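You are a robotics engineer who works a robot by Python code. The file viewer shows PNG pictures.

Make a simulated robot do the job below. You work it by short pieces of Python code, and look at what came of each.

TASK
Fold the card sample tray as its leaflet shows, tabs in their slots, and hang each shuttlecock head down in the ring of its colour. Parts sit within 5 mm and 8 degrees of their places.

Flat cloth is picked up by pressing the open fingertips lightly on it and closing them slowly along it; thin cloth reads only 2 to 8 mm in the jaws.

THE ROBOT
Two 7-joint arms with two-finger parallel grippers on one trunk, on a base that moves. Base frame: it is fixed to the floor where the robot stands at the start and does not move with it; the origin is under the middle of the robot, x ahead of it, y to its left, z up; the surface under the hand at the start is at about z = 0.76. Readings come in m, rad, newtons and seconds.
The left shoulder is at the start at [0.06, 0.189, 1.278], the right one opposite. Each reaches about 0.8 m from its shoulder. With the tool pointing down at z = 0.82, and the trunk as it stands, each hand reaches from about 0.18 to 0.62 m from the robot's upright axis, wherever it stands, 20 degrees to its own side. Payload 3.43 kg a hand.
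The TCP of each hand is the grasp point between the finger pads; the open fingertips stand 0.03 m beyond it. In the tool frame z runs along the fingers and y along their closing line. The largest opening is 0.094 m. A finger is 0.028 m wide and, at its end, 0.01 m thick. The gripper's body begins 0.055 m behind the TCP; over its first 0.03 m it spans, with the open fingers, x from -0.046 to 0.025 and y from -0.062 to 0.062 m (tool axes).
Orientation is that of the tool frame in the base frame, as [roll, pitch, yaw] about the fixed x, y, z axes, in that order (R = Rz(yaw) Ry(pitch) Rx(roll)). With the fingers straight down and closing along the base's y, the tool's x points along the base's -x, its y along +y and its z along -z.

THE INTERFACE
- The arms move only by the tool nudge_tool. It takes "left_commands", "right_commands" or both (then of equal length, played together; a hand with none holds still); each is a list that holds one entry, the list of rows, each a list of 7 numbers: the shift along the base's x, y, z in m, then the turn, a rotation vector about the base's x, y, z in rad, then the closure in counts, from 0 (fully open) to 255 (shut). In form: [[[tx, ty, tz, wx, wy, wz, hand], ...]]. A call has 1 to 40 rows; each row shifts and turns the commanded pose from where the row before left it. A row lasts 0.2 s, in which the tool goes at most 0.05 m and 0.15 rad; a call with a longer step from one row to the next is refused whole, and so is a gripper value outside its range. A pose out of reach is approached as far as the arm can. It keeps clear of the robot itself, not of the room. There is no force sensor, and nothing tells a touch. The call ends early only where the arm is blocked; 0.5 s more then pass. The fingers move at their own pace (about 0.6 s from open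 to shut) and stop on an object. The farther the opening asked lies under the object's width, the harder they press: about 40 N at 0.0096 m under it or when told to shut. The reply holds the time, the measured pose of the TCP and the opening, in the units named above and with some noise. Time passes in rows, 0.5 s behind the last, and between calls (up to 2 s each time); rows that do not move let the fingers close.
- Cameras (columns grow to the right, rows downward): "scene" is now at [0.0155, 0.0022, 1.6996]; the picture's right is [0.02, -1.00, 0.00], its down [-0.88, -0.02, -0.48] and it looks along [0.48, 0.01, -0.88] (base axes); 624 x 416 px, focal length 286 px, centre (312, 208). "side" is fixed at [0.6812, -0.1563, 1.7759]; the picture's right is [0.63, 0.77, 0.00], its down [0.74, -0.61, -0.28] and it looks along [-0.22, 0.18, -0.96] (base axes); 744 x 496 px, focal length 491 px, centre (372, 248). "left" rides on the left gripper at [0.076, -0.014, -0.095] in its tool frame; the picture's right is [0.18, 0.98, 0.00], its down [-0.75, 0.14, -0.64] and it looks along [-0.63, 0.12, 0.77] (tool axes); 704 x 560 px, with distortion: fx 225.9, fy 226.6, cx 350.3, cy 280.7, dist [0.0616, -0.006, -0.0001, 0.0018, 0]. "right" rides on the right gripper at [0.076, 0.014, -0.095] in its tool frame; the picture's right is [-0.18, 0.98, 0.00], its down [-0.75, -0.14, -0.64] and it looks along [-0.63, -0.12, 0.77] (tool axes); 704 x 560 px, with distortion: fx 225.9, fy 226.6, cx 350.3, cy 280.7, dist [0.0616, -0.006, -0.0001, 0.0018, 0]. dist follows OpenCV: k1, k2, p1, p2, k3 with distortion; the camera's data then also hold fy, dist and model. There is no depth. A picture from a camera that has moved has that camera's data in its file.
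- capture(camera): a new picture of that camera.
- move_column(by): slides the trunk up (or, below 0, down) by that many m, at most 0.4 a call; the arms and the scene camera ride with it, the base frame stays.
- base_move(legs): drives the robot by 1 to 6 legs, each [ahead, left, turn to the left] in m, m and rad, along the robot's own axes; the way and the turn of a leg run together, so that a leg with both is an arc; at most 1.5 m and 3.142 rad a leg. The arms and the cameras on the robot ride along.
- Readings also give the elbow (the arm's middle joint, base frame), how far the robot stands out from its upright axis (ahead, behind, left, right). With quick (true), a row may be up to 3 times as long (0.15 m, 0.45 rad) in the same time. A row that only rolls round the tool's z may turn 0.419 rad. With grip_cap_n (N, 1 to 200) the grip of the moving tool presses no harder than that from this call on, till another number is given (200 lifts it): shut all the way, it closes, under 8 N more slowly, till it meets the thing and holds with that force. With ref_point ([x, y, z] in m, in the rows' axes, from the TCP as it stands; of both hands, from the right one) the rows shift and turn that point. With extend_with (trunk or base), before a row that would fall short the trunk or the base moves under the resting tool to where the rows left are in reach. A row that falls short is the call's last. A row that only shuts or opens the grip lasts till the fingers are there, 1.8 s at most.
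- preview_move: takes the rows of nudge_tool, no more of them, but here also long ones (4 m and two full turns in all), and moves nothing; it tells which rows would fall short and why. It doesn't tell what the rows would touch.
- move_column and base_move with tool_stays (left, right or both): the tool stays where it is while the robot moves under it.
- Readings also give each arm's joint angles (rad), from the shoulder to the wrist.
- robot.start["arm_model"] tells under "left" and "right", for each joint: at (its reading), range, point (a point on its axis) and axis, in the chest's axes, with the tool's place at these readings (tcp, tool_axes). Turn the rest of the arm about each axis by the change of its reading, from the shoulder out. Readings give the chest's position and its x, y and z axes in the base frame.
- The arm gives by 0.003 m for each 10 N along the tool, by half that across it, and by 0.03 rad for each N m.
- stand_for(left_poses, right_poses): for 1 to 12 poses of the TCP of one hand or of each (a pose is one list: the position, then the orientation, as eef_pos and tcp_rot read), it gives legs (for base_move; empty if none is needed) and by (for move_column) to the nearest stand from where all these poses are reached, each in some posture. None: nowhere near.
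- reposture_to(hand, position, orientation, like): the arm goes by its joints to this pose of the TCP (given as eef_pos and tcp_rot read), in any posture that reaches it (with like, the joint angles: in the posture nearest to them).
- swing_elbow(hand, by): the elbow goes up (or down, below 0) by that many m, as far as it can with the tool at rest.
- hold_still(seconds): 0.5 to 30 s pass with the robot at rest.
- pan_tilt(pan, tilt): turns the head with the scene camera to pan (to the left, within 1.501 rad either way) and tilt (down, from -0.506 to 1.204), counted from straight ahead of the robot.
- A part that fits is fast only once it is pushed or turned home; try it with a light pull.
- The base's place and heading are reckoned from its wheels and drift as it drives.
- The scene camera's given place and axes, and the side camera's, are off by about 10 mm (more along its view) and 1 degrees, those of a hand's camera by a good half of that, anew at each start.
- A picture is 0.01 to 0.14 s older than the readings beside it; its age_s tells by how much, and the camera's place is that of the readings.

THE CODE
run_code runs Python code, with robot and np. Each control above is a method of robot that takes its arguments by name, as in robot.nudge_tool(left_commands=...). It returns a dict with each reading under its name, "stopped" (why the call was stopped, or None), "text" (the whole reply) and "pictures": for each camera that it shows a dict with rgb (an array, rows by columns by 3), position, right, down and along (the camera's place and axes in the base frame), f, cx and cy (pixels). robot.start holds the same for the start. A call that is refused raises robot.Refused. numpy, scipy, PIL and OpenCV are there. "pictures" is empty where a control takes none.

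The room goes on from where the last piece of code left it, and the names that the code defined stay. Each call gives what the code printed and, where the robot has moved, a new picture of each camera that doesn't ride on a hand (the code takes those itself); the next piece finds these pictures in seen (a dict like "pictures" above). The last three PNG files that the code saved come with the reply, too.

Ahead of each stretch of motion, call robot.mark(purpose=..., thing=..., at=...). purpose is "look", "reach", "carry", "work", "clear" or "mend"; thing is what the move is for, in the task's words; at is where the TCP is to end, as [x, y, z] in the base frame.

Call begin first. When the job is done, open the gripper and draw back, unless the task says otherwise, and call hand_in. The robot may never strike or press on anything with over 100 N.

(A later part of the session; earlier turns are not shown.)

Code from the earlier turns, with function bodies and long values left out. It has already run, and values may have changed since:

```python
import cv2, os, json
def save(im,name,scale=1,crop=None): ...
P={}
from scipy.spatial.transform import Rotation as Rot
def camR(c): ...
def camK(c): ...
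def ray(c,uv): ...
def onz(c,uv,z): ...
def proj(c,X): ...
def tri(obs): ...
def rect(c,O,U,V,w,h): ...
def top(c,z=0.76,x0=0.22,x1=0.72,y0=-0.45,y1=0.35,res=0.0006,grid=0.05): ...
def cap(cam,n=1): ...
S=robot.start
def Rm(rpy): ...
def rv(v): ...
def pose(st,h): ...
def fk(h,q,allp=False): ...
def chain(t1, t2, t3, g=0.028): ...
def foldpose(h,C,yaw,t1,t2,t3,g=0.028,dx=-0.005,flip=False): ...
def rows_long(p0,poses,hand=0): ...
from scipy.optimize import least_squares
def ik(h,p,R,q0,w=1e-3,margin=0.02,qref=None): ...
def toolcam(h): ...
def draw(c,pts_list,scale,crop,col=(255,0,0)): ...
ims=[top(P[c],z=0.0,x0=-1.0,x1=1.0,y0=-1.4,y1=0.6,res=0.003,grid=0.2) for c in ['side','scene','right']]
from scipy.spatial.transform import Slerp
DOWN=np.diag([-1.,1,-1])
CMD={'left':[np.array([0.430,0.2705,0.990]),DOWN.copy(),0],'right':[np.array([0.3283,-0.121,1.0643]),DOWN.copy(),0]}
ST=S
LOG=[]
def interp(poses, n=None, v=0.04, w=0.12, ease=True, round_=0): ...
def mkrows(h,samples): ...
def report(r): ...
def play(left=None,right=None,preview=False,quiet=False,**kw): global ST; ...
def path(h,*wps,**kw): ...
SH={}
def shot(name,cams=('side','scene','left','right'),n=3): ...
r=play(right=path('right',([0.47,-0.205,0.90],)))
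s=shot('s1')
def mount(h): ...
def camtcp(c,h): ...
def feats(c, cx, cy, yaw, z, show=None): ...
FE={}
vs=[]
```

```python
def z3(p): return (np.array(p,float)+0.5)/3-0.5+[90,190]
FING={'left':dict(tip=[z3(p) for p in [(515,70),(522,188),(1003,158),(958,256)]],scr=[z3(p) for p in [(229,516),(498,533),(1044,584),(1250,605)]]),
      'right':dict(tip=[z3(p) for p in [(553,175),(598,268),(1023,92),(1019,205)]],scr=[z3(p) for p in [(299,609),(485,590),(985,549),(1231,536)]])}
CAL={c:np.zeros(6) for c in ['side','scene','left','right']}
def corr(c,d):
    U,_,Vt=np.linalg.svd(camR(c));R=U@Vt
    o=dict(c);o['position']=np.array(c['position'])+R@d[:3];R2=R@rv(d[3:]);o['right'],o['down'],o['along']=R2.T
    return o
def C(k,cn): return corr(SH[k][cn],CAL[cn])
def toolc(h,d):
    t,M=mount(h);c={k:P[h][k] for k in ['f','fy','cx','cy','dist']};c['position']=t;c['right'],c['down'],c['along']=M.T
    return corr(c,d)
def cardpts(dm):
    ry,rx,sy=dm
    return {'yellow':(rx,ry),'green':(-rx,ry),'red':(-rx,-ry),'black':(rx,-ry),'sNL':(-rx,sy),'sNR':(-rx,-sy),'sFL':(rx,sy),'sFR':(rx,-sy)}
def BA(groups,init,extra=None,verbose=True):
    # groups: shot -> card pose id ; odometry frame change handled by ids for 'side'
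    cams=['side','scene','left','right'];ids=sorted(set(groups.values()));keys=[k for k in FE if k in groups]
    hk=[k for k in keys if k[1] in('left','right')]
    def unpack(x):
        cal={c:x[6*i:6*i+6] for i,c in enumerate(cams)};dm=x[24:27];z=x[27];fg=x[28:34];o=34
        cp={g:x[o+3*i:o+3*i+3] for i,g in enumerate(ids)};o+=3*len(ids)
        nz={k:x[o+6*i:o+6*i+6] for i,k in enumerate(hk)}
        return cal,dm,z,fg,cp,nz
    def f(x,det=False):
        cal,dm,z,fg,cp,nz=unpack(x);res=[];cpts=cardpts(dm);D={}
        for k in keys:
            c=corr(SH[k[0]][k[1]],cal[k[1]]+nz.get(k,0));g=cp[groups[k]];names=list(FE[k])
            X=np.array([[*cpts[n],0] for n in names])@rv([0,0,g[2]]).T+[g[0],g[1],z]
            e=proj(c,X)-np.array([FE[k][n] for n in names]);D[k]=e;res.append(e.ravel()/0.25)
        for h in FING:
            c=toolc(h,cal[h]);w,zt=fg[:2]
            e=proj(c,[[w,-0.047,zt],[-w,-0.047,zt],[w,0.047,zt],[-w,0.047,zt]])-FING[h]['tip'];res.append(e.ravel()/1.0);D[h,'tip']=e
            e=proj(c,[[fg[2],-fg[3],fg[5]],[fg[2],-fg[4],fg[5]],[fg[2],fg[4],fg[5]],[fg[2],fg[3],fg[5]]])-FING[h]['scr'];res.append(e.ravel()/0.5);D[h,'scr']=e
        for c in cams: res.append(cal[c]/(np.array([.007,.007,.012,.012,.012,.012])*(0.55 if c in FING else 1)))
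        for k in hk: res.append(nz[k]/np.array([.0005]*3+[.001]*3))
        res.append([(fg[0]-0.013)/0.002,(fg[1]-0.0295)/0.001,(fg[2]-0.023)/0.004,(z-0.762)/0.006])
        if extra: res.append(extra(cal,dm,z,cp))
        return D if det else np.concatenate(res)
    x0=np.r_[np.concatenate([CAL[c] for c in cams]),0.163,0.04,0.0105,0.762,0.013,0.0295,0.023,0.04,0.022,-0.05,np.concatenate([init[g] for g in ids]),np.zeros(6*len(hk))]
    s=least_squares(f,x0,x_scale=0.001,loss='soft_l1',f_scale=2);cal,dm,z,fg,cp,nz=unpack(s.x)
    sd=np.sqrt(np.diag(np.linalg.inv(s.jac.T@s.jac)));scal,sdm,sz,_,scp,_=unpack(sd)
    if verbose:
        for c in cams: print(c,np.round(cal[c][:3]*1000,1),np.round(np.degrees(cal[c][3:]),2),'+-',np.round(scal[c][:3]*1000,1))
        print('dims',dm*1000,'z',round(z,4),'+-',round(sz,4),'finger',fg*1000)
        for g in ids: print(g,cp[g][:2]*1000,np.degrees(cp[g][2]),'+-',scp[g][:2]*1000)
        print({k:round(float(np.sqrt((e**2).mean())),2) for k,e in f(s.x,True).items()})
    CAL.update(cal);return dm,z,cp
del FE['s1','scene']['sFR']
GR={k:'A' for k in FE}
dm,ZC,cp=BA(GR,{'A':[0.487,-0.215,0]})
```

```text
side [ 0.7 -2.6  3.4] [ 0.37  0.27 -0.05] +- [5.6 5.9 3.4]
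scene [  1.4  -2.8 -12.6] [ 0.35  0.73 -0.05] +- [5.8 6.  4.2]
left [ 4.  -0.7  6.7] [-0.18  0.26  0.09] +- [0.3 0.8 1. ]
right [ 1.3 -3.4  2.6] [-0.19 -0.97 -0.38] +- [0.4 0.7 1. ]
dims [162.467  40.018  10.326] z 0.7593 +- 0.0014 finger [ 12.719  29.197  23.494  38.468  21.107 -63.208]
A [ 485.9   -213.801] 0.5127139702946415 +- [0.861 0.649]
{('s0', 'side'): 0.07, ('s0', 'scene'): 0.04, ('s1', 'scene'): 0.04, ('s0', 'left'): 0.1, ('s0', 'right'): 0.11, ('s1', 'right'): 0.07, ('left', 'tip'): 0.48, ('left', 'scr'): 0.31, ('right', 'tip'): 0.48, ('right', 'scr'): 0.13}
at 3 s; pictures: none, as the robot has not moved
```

```python
ZT=0.7573
save(top(C('s0','side'),z=ZT,x0=0.2,x1=0.85,y0=-0.45,y1=0.35,res=0.0006),'a.png')
save(top(C('s0','right'),z=ZT,x0=0.2,x1=0.85,y0=-0.45,y1=0.35,res=0.0006),'b.png')
def edge_x(c,ys,x0,z,half=0.015):
    out=[]
    for y in ys:
        a=rect(c,[x0-half,y+0.004,z],[0.0002,0,0],[0,-0.001,0],int(2*half/0.0002),9).astype(float).mean(0)
        d=np.linalg.norm(np.gradient(cv2.GaussianBlur(a,(1,0),sigmaX=0.1,sigmaY=3),axis=0),axis=1);out.append(x0-half+d.argmax()*0.0002)
    return np.array(out)
ys=np.linspace(-0.37,0.1,12)
for cn in ['side','right']:
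    xs=np.array([edge_x(C('s0',cn),[y],0.255-0.06*y,ZT)[0] for y in ys]);print(cn,xs,np.polyfit(ys,xs,1))
heads={'green':[('side',(353.5,201)),('scene',(292,244)),('right',(506.5,163.5))],'yellow':[('side',(453.5,201)),('scene',(248,208.5)),('right',(609,235)),('left',(292,230))],
'black':[('side',(483,254.5)),('scene',(260.5,179.5)),('right',(550.5,297.5)),('left',(268,301.5))],'red':[('side',(525.5,305)),('scene',(265,153))]}
HD={}
for n,o in heads.items():
    HD[n],e=tri([(C('s0',c),uv) for c,uv in o]);print(n,HD[n],e)
```

```text
side [0.274 0.271 0.268 0.266 0.263 0.26  0.258 0.255 0.252 0.25  0.247 0.245] [-0.061  0.251]
right [0.272 0.27  0.267 0.265 0.262 0.259 0.256 0.254 0.251 0.249 0.246 0.243] [-0.062  0.249]
green [0.363 0.061 0.84 ] [array([-0.2, -0.3]), array([-0.3,  0.2]), array([-1.3,  1.3])]
yellow [0.492 0.22  0.841] [array([ 0.1, -0.5]), array([-0.3, -0. ]), array([-1.6,  0.2]), array([-0.4,  0.2])]
black [0.614 0.188 0.841] [array([ 0.1, -0.1]), array([-0.1,  0. ]), array([-0.3,  0.5]), array([-0.1, -0.6])]
red [0.74  0.183 0.841] [array([ 0.1, -0.1]), array([0.1, 0. ])]
at 3 s; pictures: a.png, b.png
```

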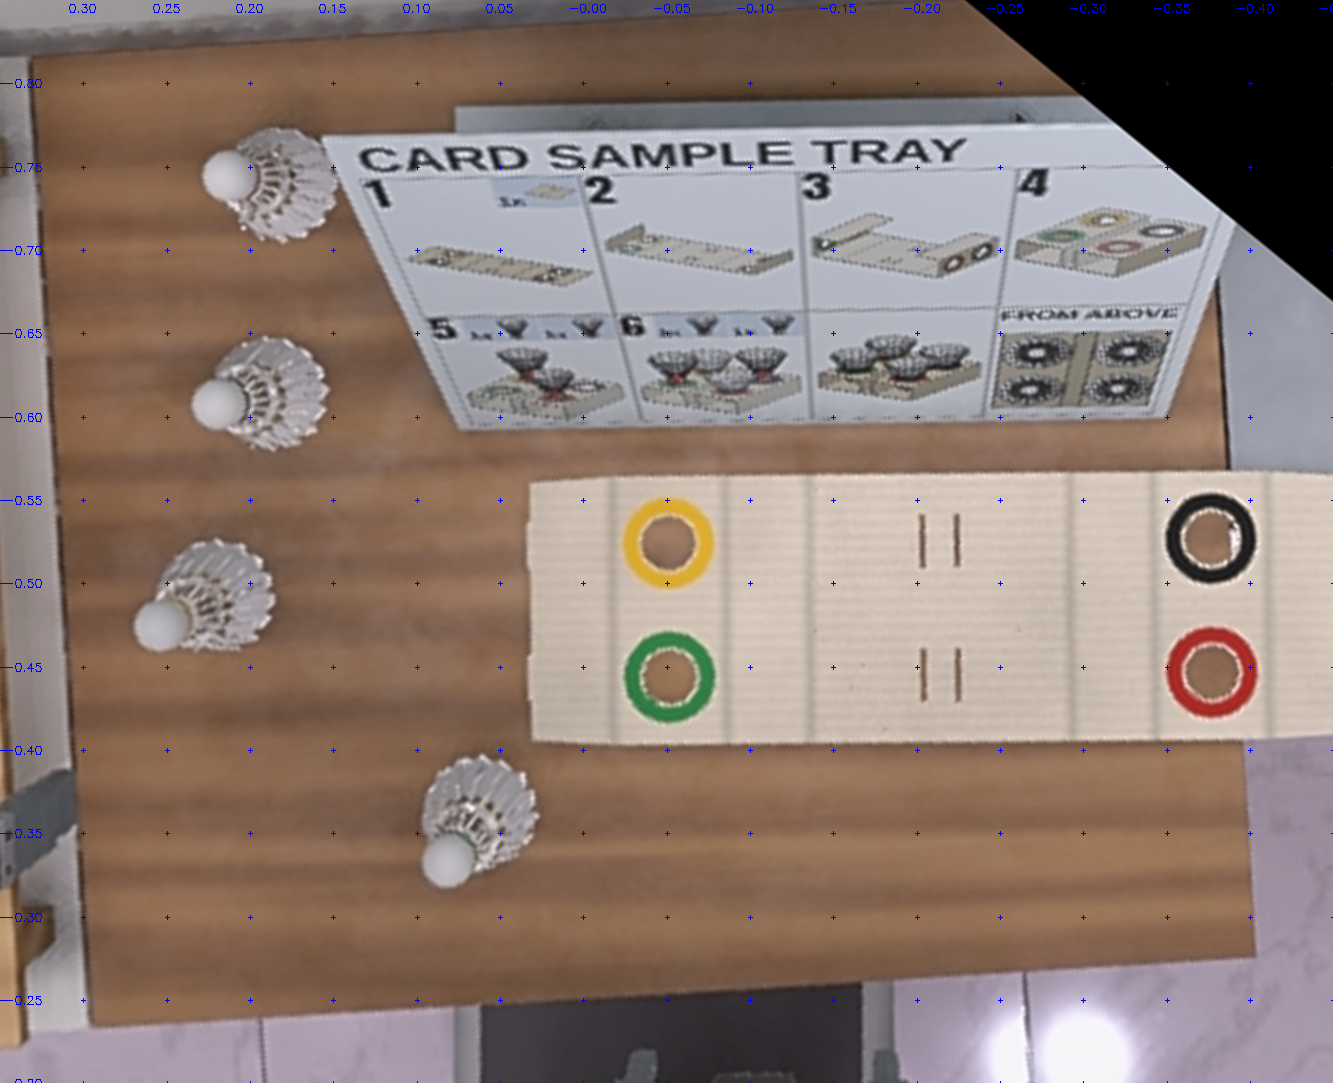

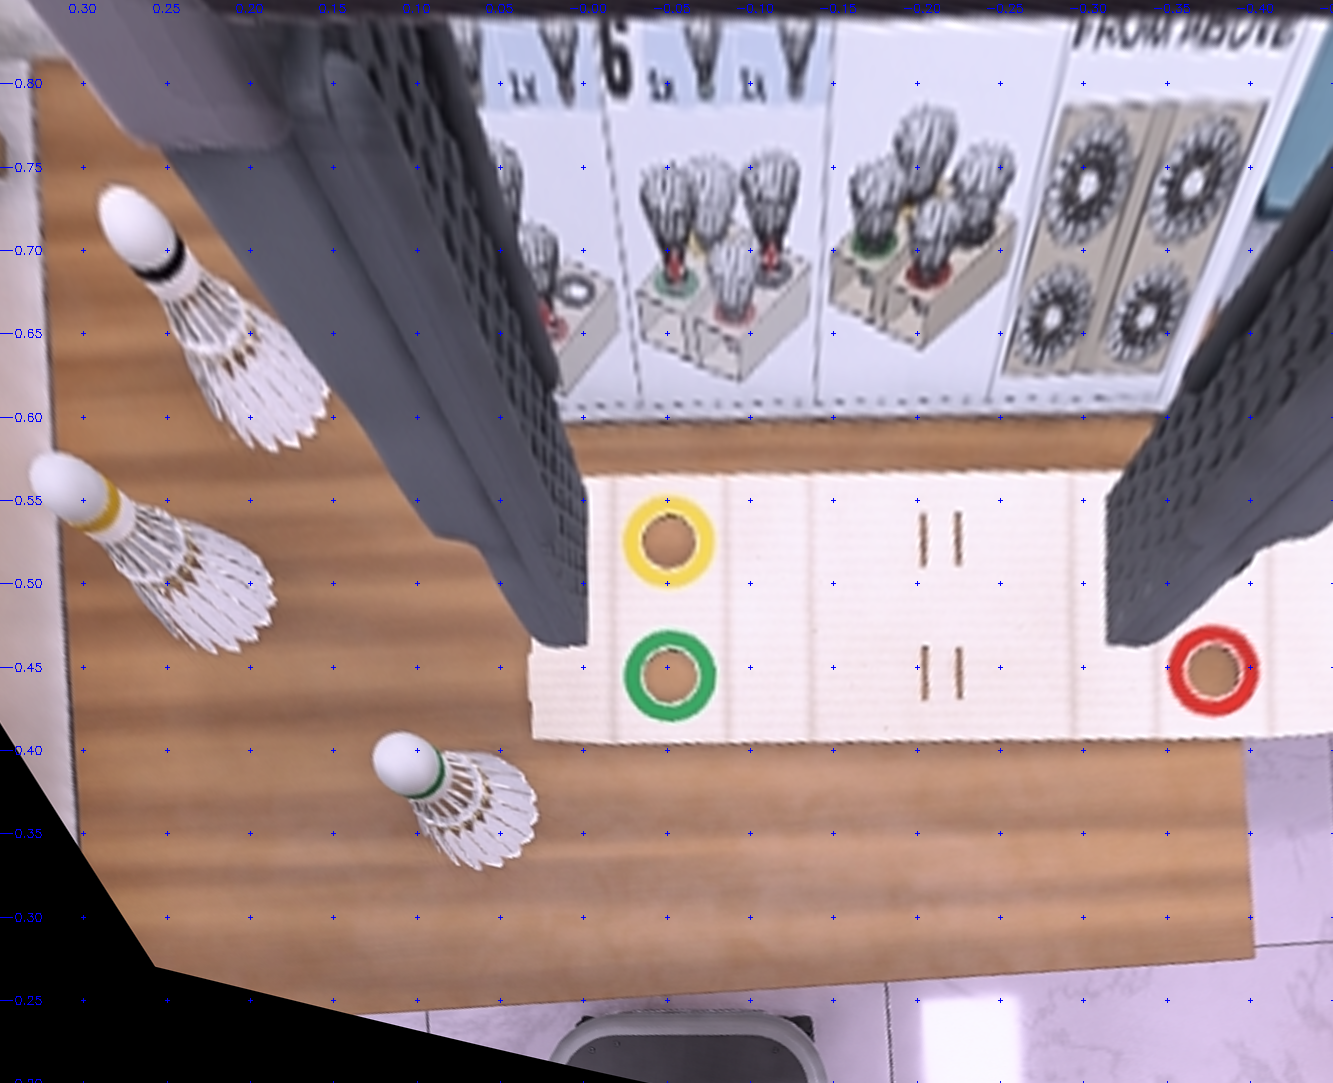

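```python
r=play(right=path('right',([0.486,-0.214,0.82],),([0.486,-0.214,0.795],),v=0.03,round_=1))
s=shot('s2'); save(s['right'],'r.png',1.8)
print(camtcp(s['right'],'right')[0]*1000)
FE['s2','right'],v=feats(C('s2','right'),0.486,-0.214,0,0.7593);print(list(FE['s2','right']));save(v,'a.png')
GR={k:'A' for k in FE}
dm,ZC,cp=BA(GR,{'A':[0.487,-0.215,0]})
```

```text
t 4.3 stopped None
left pos [429.9 269.5 989.9] err mm [-0.1 -1.  -0.1] rot err deg [0.  0.1 0. ] open 0.0941 q [ 0.218  0.7    0.386  1.738  0.002  0.318 -0.22 ]
right pos [ 483.4 -214.2  794.9] err mm [-2.6 -0.2 -0.1] rot err deg [-0.   0.2  0. ] open 0.0939 q [ 0.059  1.386  0.347  1.094 -0.002  0.314 -0.058]
chest [0.0035, -0.0002, 1.2779] base [0.0011, 0.0011, 0.0]
[ 484.467 -214.107  795.651]
['yellow', 'red', 'black', 'sNL', 'sNR', 'sFL', 'sFR']
side [ 0.3 -3.1  4.6] [ 0.36  0.27 -0.03] +- [5.6 5.9 3.2]
scene [  1.4  -3.2 -11.5] [ 0.34  0.75 -0.04] +- [5.8 6.1 4.1]
left [ 4.1 -0.8  6.6] [-0.22  0.18  0.09] +- [0.3 0.7 1. ]
right [ 1.3 -3.5  2.6] [-0.23 -0.99 -0.38] +- [0.3 0.7 1. ]
dims [162.16   39.87   10.319] z 0.7604 +- 0.0013 finger [ 12.725  29.21   23.435  38.564  21.157 -63.123]
A [ 485.53  -213.733] 0.4988302930680564 +- [0.65  0.469]
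{('s0', 'side'): 0.09, ('s0', 'scene'): 0.05, ('s1', 'scene'): 0.04, ('s0', 'left'): 0.14, ('s0', 'right'): 0.12, ('s1', 'right'): 0.08, ('s2', 'right'): 0.16, ('left', 'tip'): 0.54, ('left', 'scr'): 0.34, ('right', 'tip'): 0.48, ('right', 'scr'): 0.12}
at 4 s; pictures: scene, side, r.png, a.png
```

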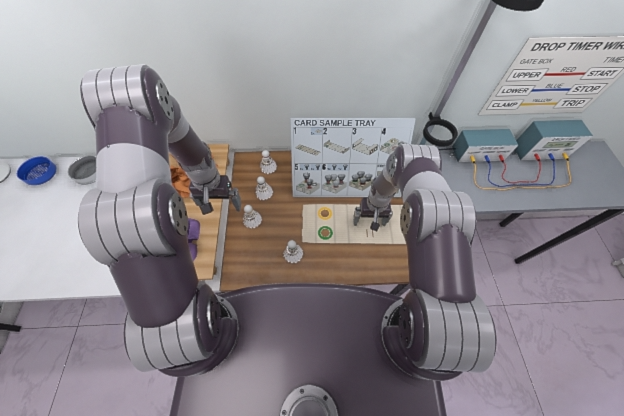

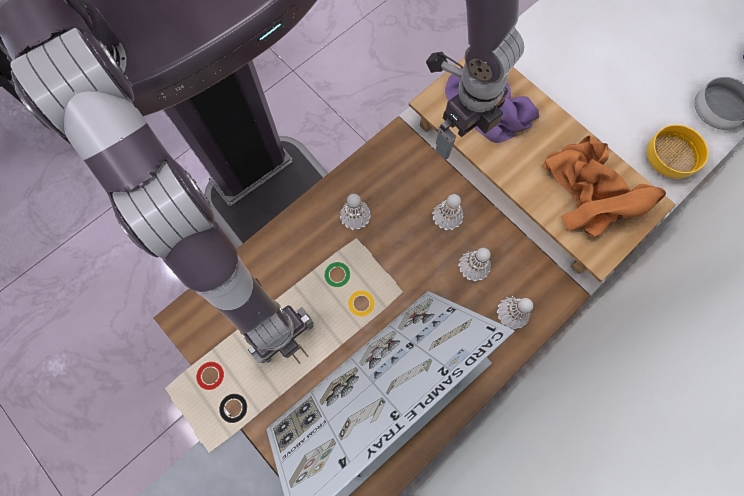

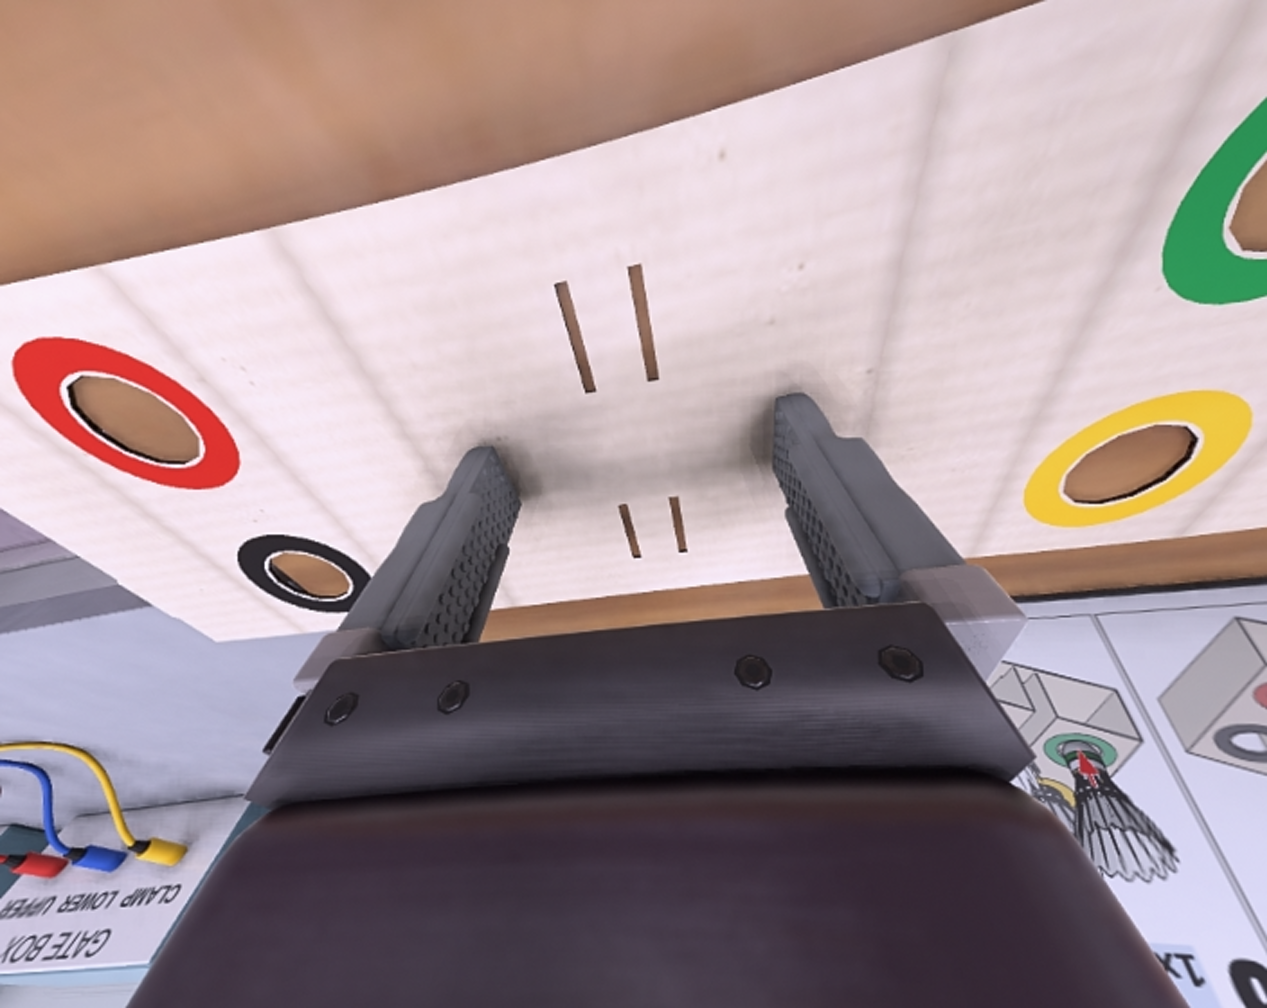

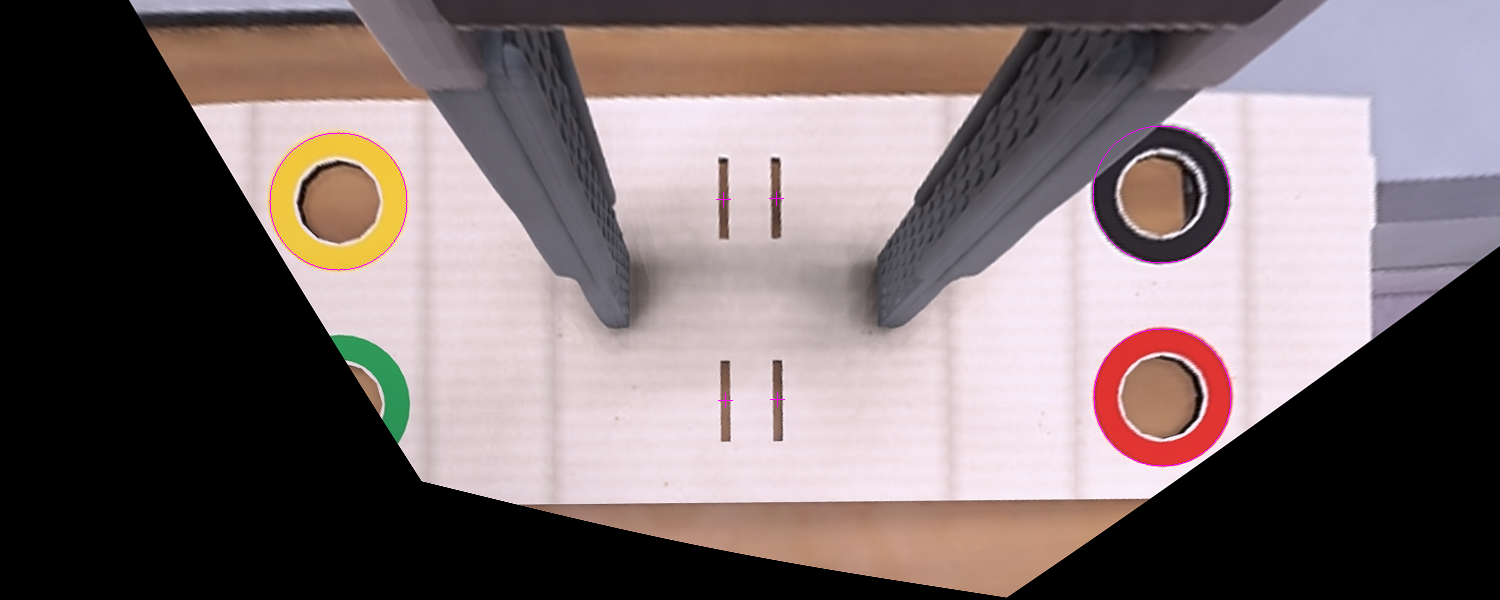

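```python
robot.mark(purpose='work',thing='card sample tray: slide the flat card to the table edge',at=[0.312,-0.24,0.788])
r=play(right=path('right',([0.486,-0.214,0.7875],),n=2))
s=shot('s3');print(camtcp(s['right'],'right')[0]*1000)
FE['s3','right'],v=feats(C('s3','right'),0.486,-0.214,0,0.7604)
GR={k:'A' for k in FE}
dm,ZC,cp=BA(GR,{'A':[0.487,-0.215,0]})
```

```text
t 5.0 stopped None
left pos [428.4 269.8 991.2] err mm [-1.6 -0.7  1.2] rot err deg [-0.1 -0.   0. ] open 0.0941 q [ 0.218  0.703  0.384  1.735  0.002  0.319 -0.22 ]
right pos [ 485.6 -213.6  791.5] err mm [-0.4  0.4  4. ] rot err deg [-0.   0.1  0. ] open 0.0939 q [ 0.061  1.403  0.342  1.077  0.002  0.321 -0.063]
chest [0.0006, 0.0014, 1.2772] base [0.0011, 0.0011, 0.0]
[ 485.805 -213.991  790.633]
side [ 0.6 -3.3  3.4] [ 0.34  0.29 -0.08] +- [5.6 5.9 3.2]
scene [  1.2  -3.3 -12.5] [ 0.33  0.73 -0.08] +- [5.8 6.1 4.1]
left [ 4.  -0.8  6.6] [-0.24  0.27  0.07] +- [0.3 0.7 1. ]
right [ 1.2 -3.6  2.6] [-0.27 -0.93 -0.39] +- [0.3 0.7 1. ]
dims [162.467  39.922  10.34 ] z 0.7596 +- 0.0013 finger [ 12.726  29.198  23.613  38.456  21.099 -63.191]
A [ 486.148 -213.566] 0.541147931892078 +- [0.632 0.445]
{('s0', 'side'): 0.09, ('s0', 'scene'): 0.05, ('s1', 'scene'): 0.05, ('s0', 'left'): 0.12, ('s0', 'right'): 0.12, ('s1', 'right'): 0.09, ('s2', 'right'): 0.15, ('s3', 'right'): 0.18, ('left', 'tip'): 0.47, ('left', 'scr'): 0.31, ('right', 'tip'): 0.52, ('right', 'scr'): 0.14}
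at 5 s; pictures: scene, side
```

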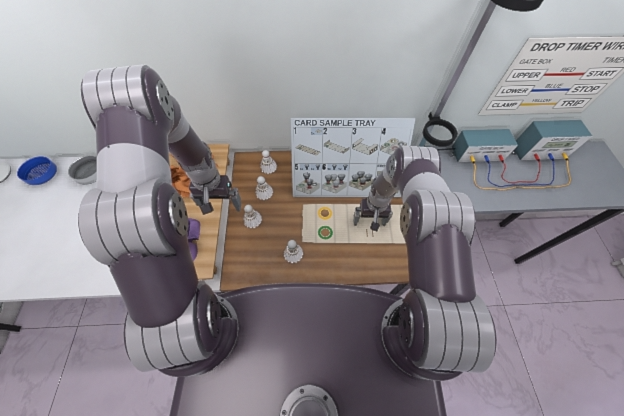

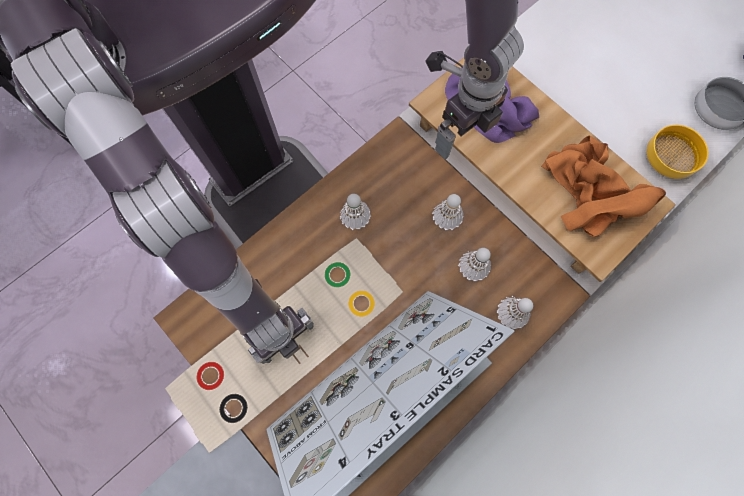

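```python
r=play(right=path('right',([0.476,-0.230,0.788],),([0.45,-0.240,0.788],rv([0,0,0.01])@DOWN),v=0.015,round_=1))
s=shot('s4');print(camtcp(s['right'],'right')[0]*1000)
def flatpose(k,cn,g0,z=0.7603,show=None):
    c=C(k,cn);fe,v=feats(c,*g0,z);FE[k,cn]=fe
    if show: save(v,show)
    cpts=cardpts(dm);names=list(fe)
    def f(g):
        X=np.array([[*cpts[n],0] for n in names])@rv([0,0,g[2]]).T+[g[0],g[1],z]
        return (proj(c,X)-np.array([fe[n] for n in names])).ravel()
    s=least_squares(f,g0,x_scale=0.001,loss='soft_l1');print(k,cn,names,np.round(s.x[:2]*1000,1),round(np.degrees(s.x[2]),2),'rms',round(np.sqrt((f(s.x)**2).mean()),2));return s.x
flatpose('s4','right',[0.455,-0.235,0.01],show='a.png')
```

```text
t 6.6 stopped None
left pos [430.  270.2 989.9] err mm [ 0.  -0.3 -0.1] rot err deg [-0.1  0.1  0. ] open 0.0941 q [ 0.218  0.702  0.384  1.737  0.002  0.319 -0.22 ]
right pos [ 451.3 -239.7  791. ] err mm [1.3 0.3 3. ] rot err deg [ 0.  -0.2 -0. ] open 0.0939 q [ 0.131  1.314  0.429  1.201  0.01   0.188 -0.15 ]
chest [0.0012, 0.0014, 1.2774] base [0.0011, 0.0011, 0.0]
[ 450.51  -239.169  792.179]
s4 right ['yellow', 'red', 'black', 'sNL', 'sNR', 'sFL', 'sFR'] [ 459.7 -233.2] 0.7 rms 0.35
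at 7 s; pictures: scene, side, a.png
```

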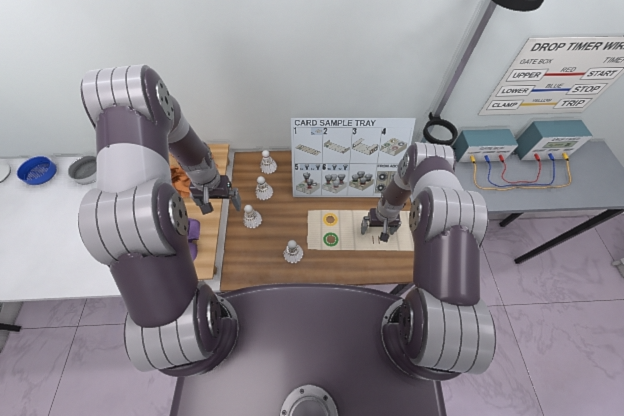

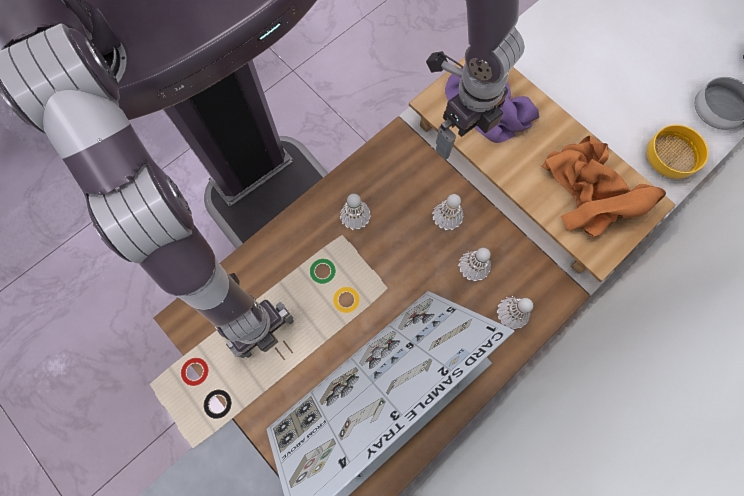

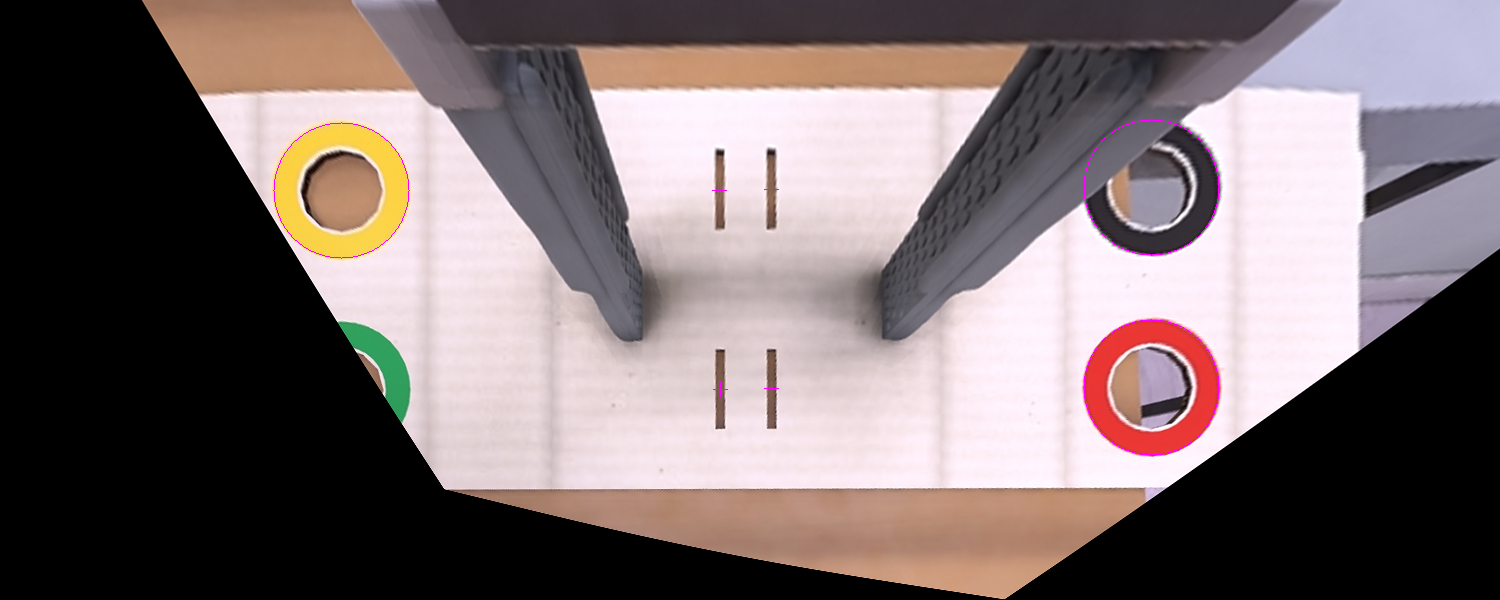

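```python
r=play(right=path('right',([0.42,-0.247,0.7878],rv([0,0,0.03])@DOWN),([0.385,-0.249,0.7878],rv([0,0,0.05])@DOWN),v=0.012,round_=1))
s=shot('s5');print(camtcp(s['right'],'right')[0]*1000)
flatpose('s5','right',[0.405,-0.24,0.04],show='a.png')
```

```text
t 8.6 stopped None
left pos [429.9 270.1 990. ] err mm [-0.1 -0.4  0. ] rot err deg [-0.1  0.1  0. ] open 0.0941 q [ 0.218  0.702  0.384  1.737  0.002  0.319 -0.22 ]
right pos [ 385.6 -249.7  791.4] err mm [ 0.6 -0.7  3.6] rot err deg [ 0.1 -0.1 -0.4] open 0.0939 q [ 0.187  1.213  0.555  1.388 -0.042 -0.017 -0.19 ]
chest [0.001, 0.0013, 1.2774] base [0.0011, 0.0011, 0.0]
[ 385.633 -250.56   791.311]
s5 right ['yellow', 'red', 'sNL', 'sNR', 'sFL', 'sFR'] [ 412.2 -243.2] 0.72 rms 0.84
at 9 s; pictures: scene, side, a.png
```

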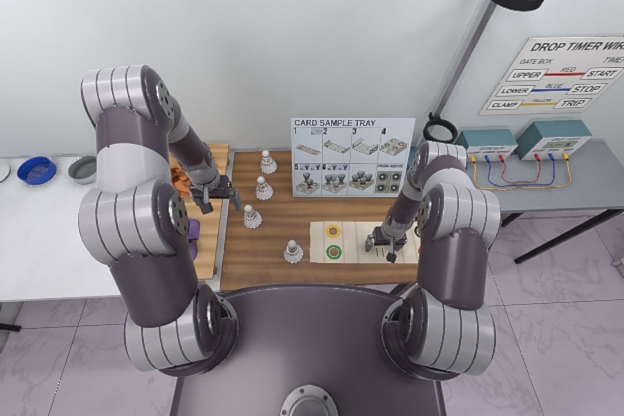

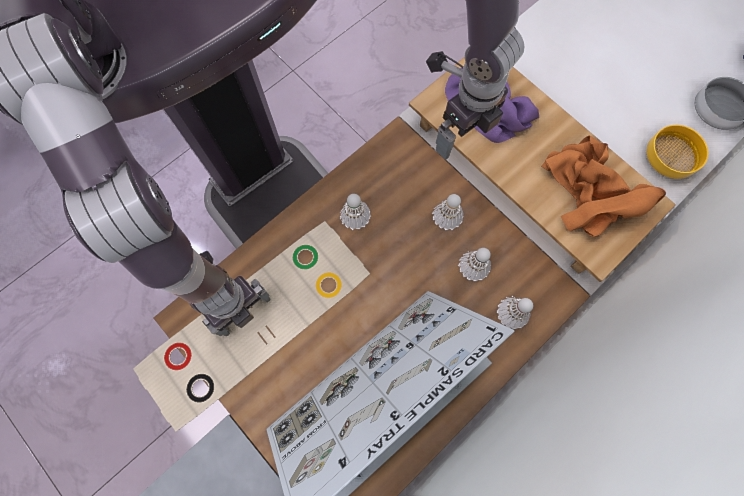

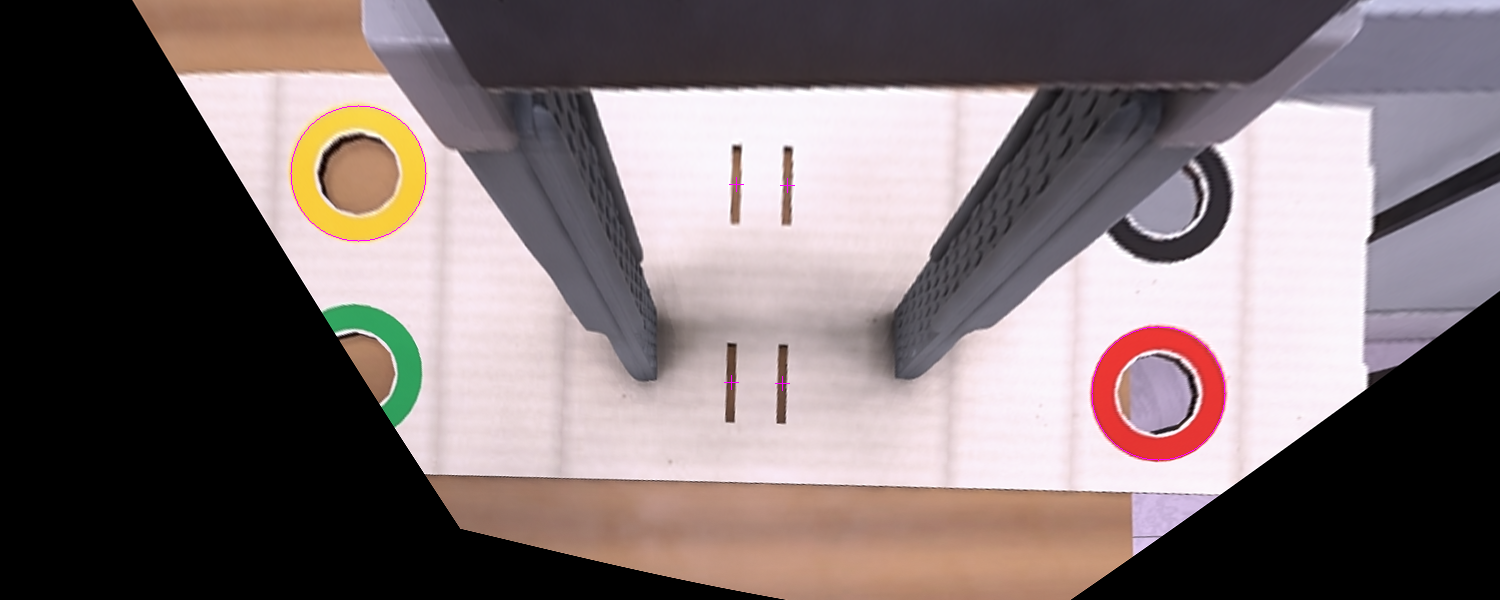

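```python
YT=0.0614
RY=rv([0,0,YT])@DOWN
robot.mark(purpose='work',thing='card sample tray: push the flat card to the table edge',at=[0.406,-0.238,0.788])
r=play(right=path('right',([0.386,-0.249,0.803],),([0.42,-0.246,0.81],),([0.505,-0.240,0.808],RY),([0.516,-0.239,0.798],RY),v=0.03)+interp([(np.array([0.516,-0.239,0.798]),RY,0),(np.array([0.516,-0.239,0.7873]),RY,0)],n=2))
s=shot('s6');print(camtcp(s['right'],'right')[0]*1000)
flatpose('s6','right',[0.412,-0.243,0.012],show='a.png');save(s['right'],'r.png',1.6)
```

```text
t 11.0 stopped None
left pos [429.7 271.1 991.4] err mm [-0.3  0.6  1.4] rot err deg [0.  0.1 0. ] open 0.0941 q [ 0.218  0.696  0.384  1.74   0.002  0.323 -0.22 ]
right pos [ 514.1 -239.1  789.8] err mm [-1.9 -0.1  2.5] rot err deg [-0.1  0.3 -0.1] open 0.0938 q [ 0.11   1.477  0.314  0.89   0.     0.464 -0.169]
chest [0.0027, 0.0003, 1.276] base [0.0011, 0.0011, 0.0]
[ 515.742 -238.865  790.205]
Traceback (most recent call last):
  File "code17", line 7, in <module>
    flatpose('s6','right',[0.412,-0.243,0.012],show='a.png');save(s['right'],'r.png',1.6)
    ~~~~~~~~^^^^^^^^^^^^^^^^^^^^^^^^^^^^^^^^^^^^^^^^^^^^^^^^
  File "code15", line 11, in flatpose
    s=least_squares(f,g0,x_scale=0.001,loss='soft_l1');print(k,cn,names,np.round(s.x[:2]*1000,1),round(np.degrees(s.x[2]),2),'rms',round(np.sqrt((f(s.x)**2).mean()),2));return s.x
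  File "code15", line 9, in f
    X=np.array([[*cpts[n],0] for n in names])@rv([0,0,g[2]]).T+[g[0],g[1],z]
      ~~~~~~~~~~~~~~~~~~~~~~~~~~~~~~~~~~~~~~~^~~~~~~~~~~~~~~~~
ValueError: matmul: Input operand 1 has a mismatch in its core dimension 0, with gufunc signature (n?,k),(k,m?)->(n?,m?) (size 3 is different from 0)
at 11 s; pictures: scene, side, a.png
```

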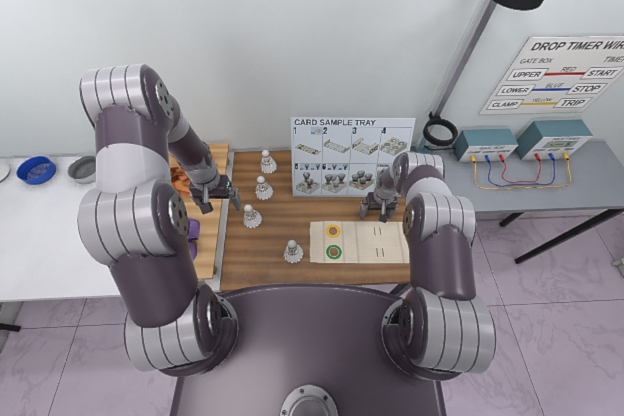

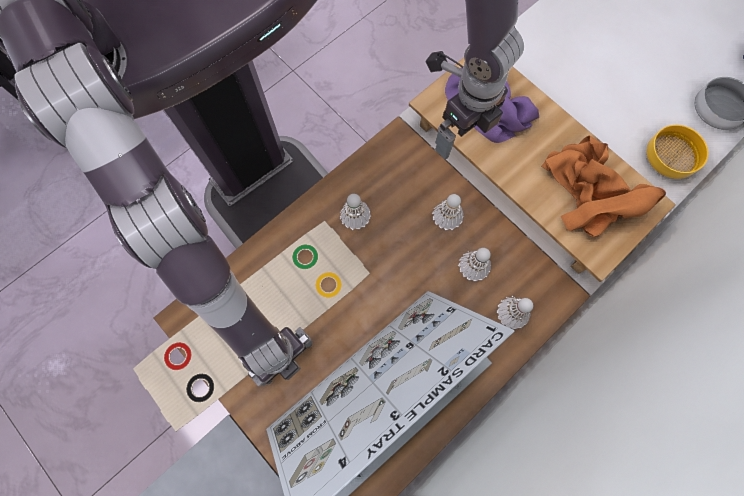

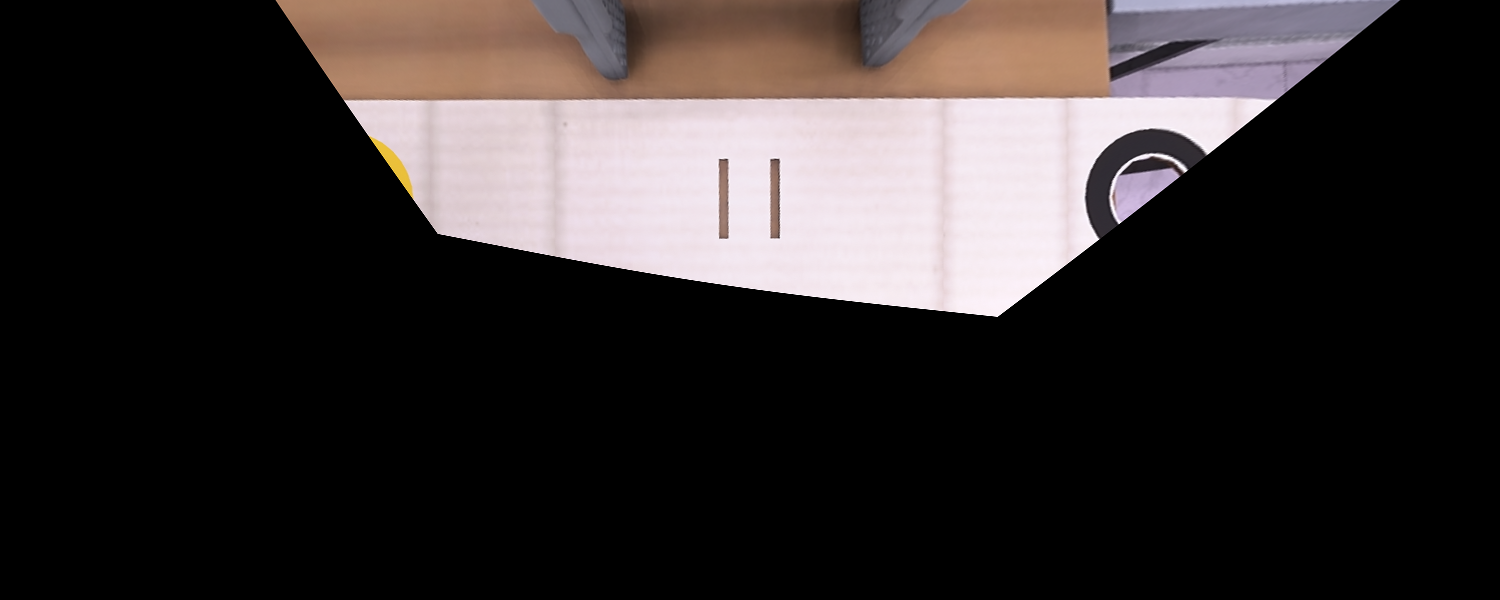

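```python
r=play(right=path('right',([0.51,-0.239,0.7880],),([0.425,-0.2385,0.7880],),v=0.015))
s=shot('s7');print(camtcp(s['right'],'right')[0]*1000)
save(top(C('s7','right'),z=0.7603,x0=0.22,x1=0.5,y0=-0.52,y1=0.05,res=0.0004),'a.png')
save(top(C('s7','side'),z=0.7603,x0=0.2,x1=0.5,y0=-0.52,y1=0.12,res=0.00045),'b.png')
```

```text
t 13.4 stopped None
left pos [430.  270.2 991.2] err mm [ 0.  -0.3  1.2] rot err deg [0.  0.1 0. ] open 0.0941 q [ 0.218  0.696  0.382  1.74   0.002  0.323 -0.22 ]
right pos [ 424.2 -239.2  789.1] err mm [-0.8 -0.7  1.1] rot err deg [ 0.1  0.2 -0.2] open 0.0939 q [ 0.136  1.232  0.562  1.218 -0.002  0.133 -0.192]
chest [0.0019, -0.0006, 1.2751] base [0.0011, 0.0011, 0.0]
[ 424.785 -239.187  789.953]
at 13 s; pictures: scene, side, a.png, b.png
```

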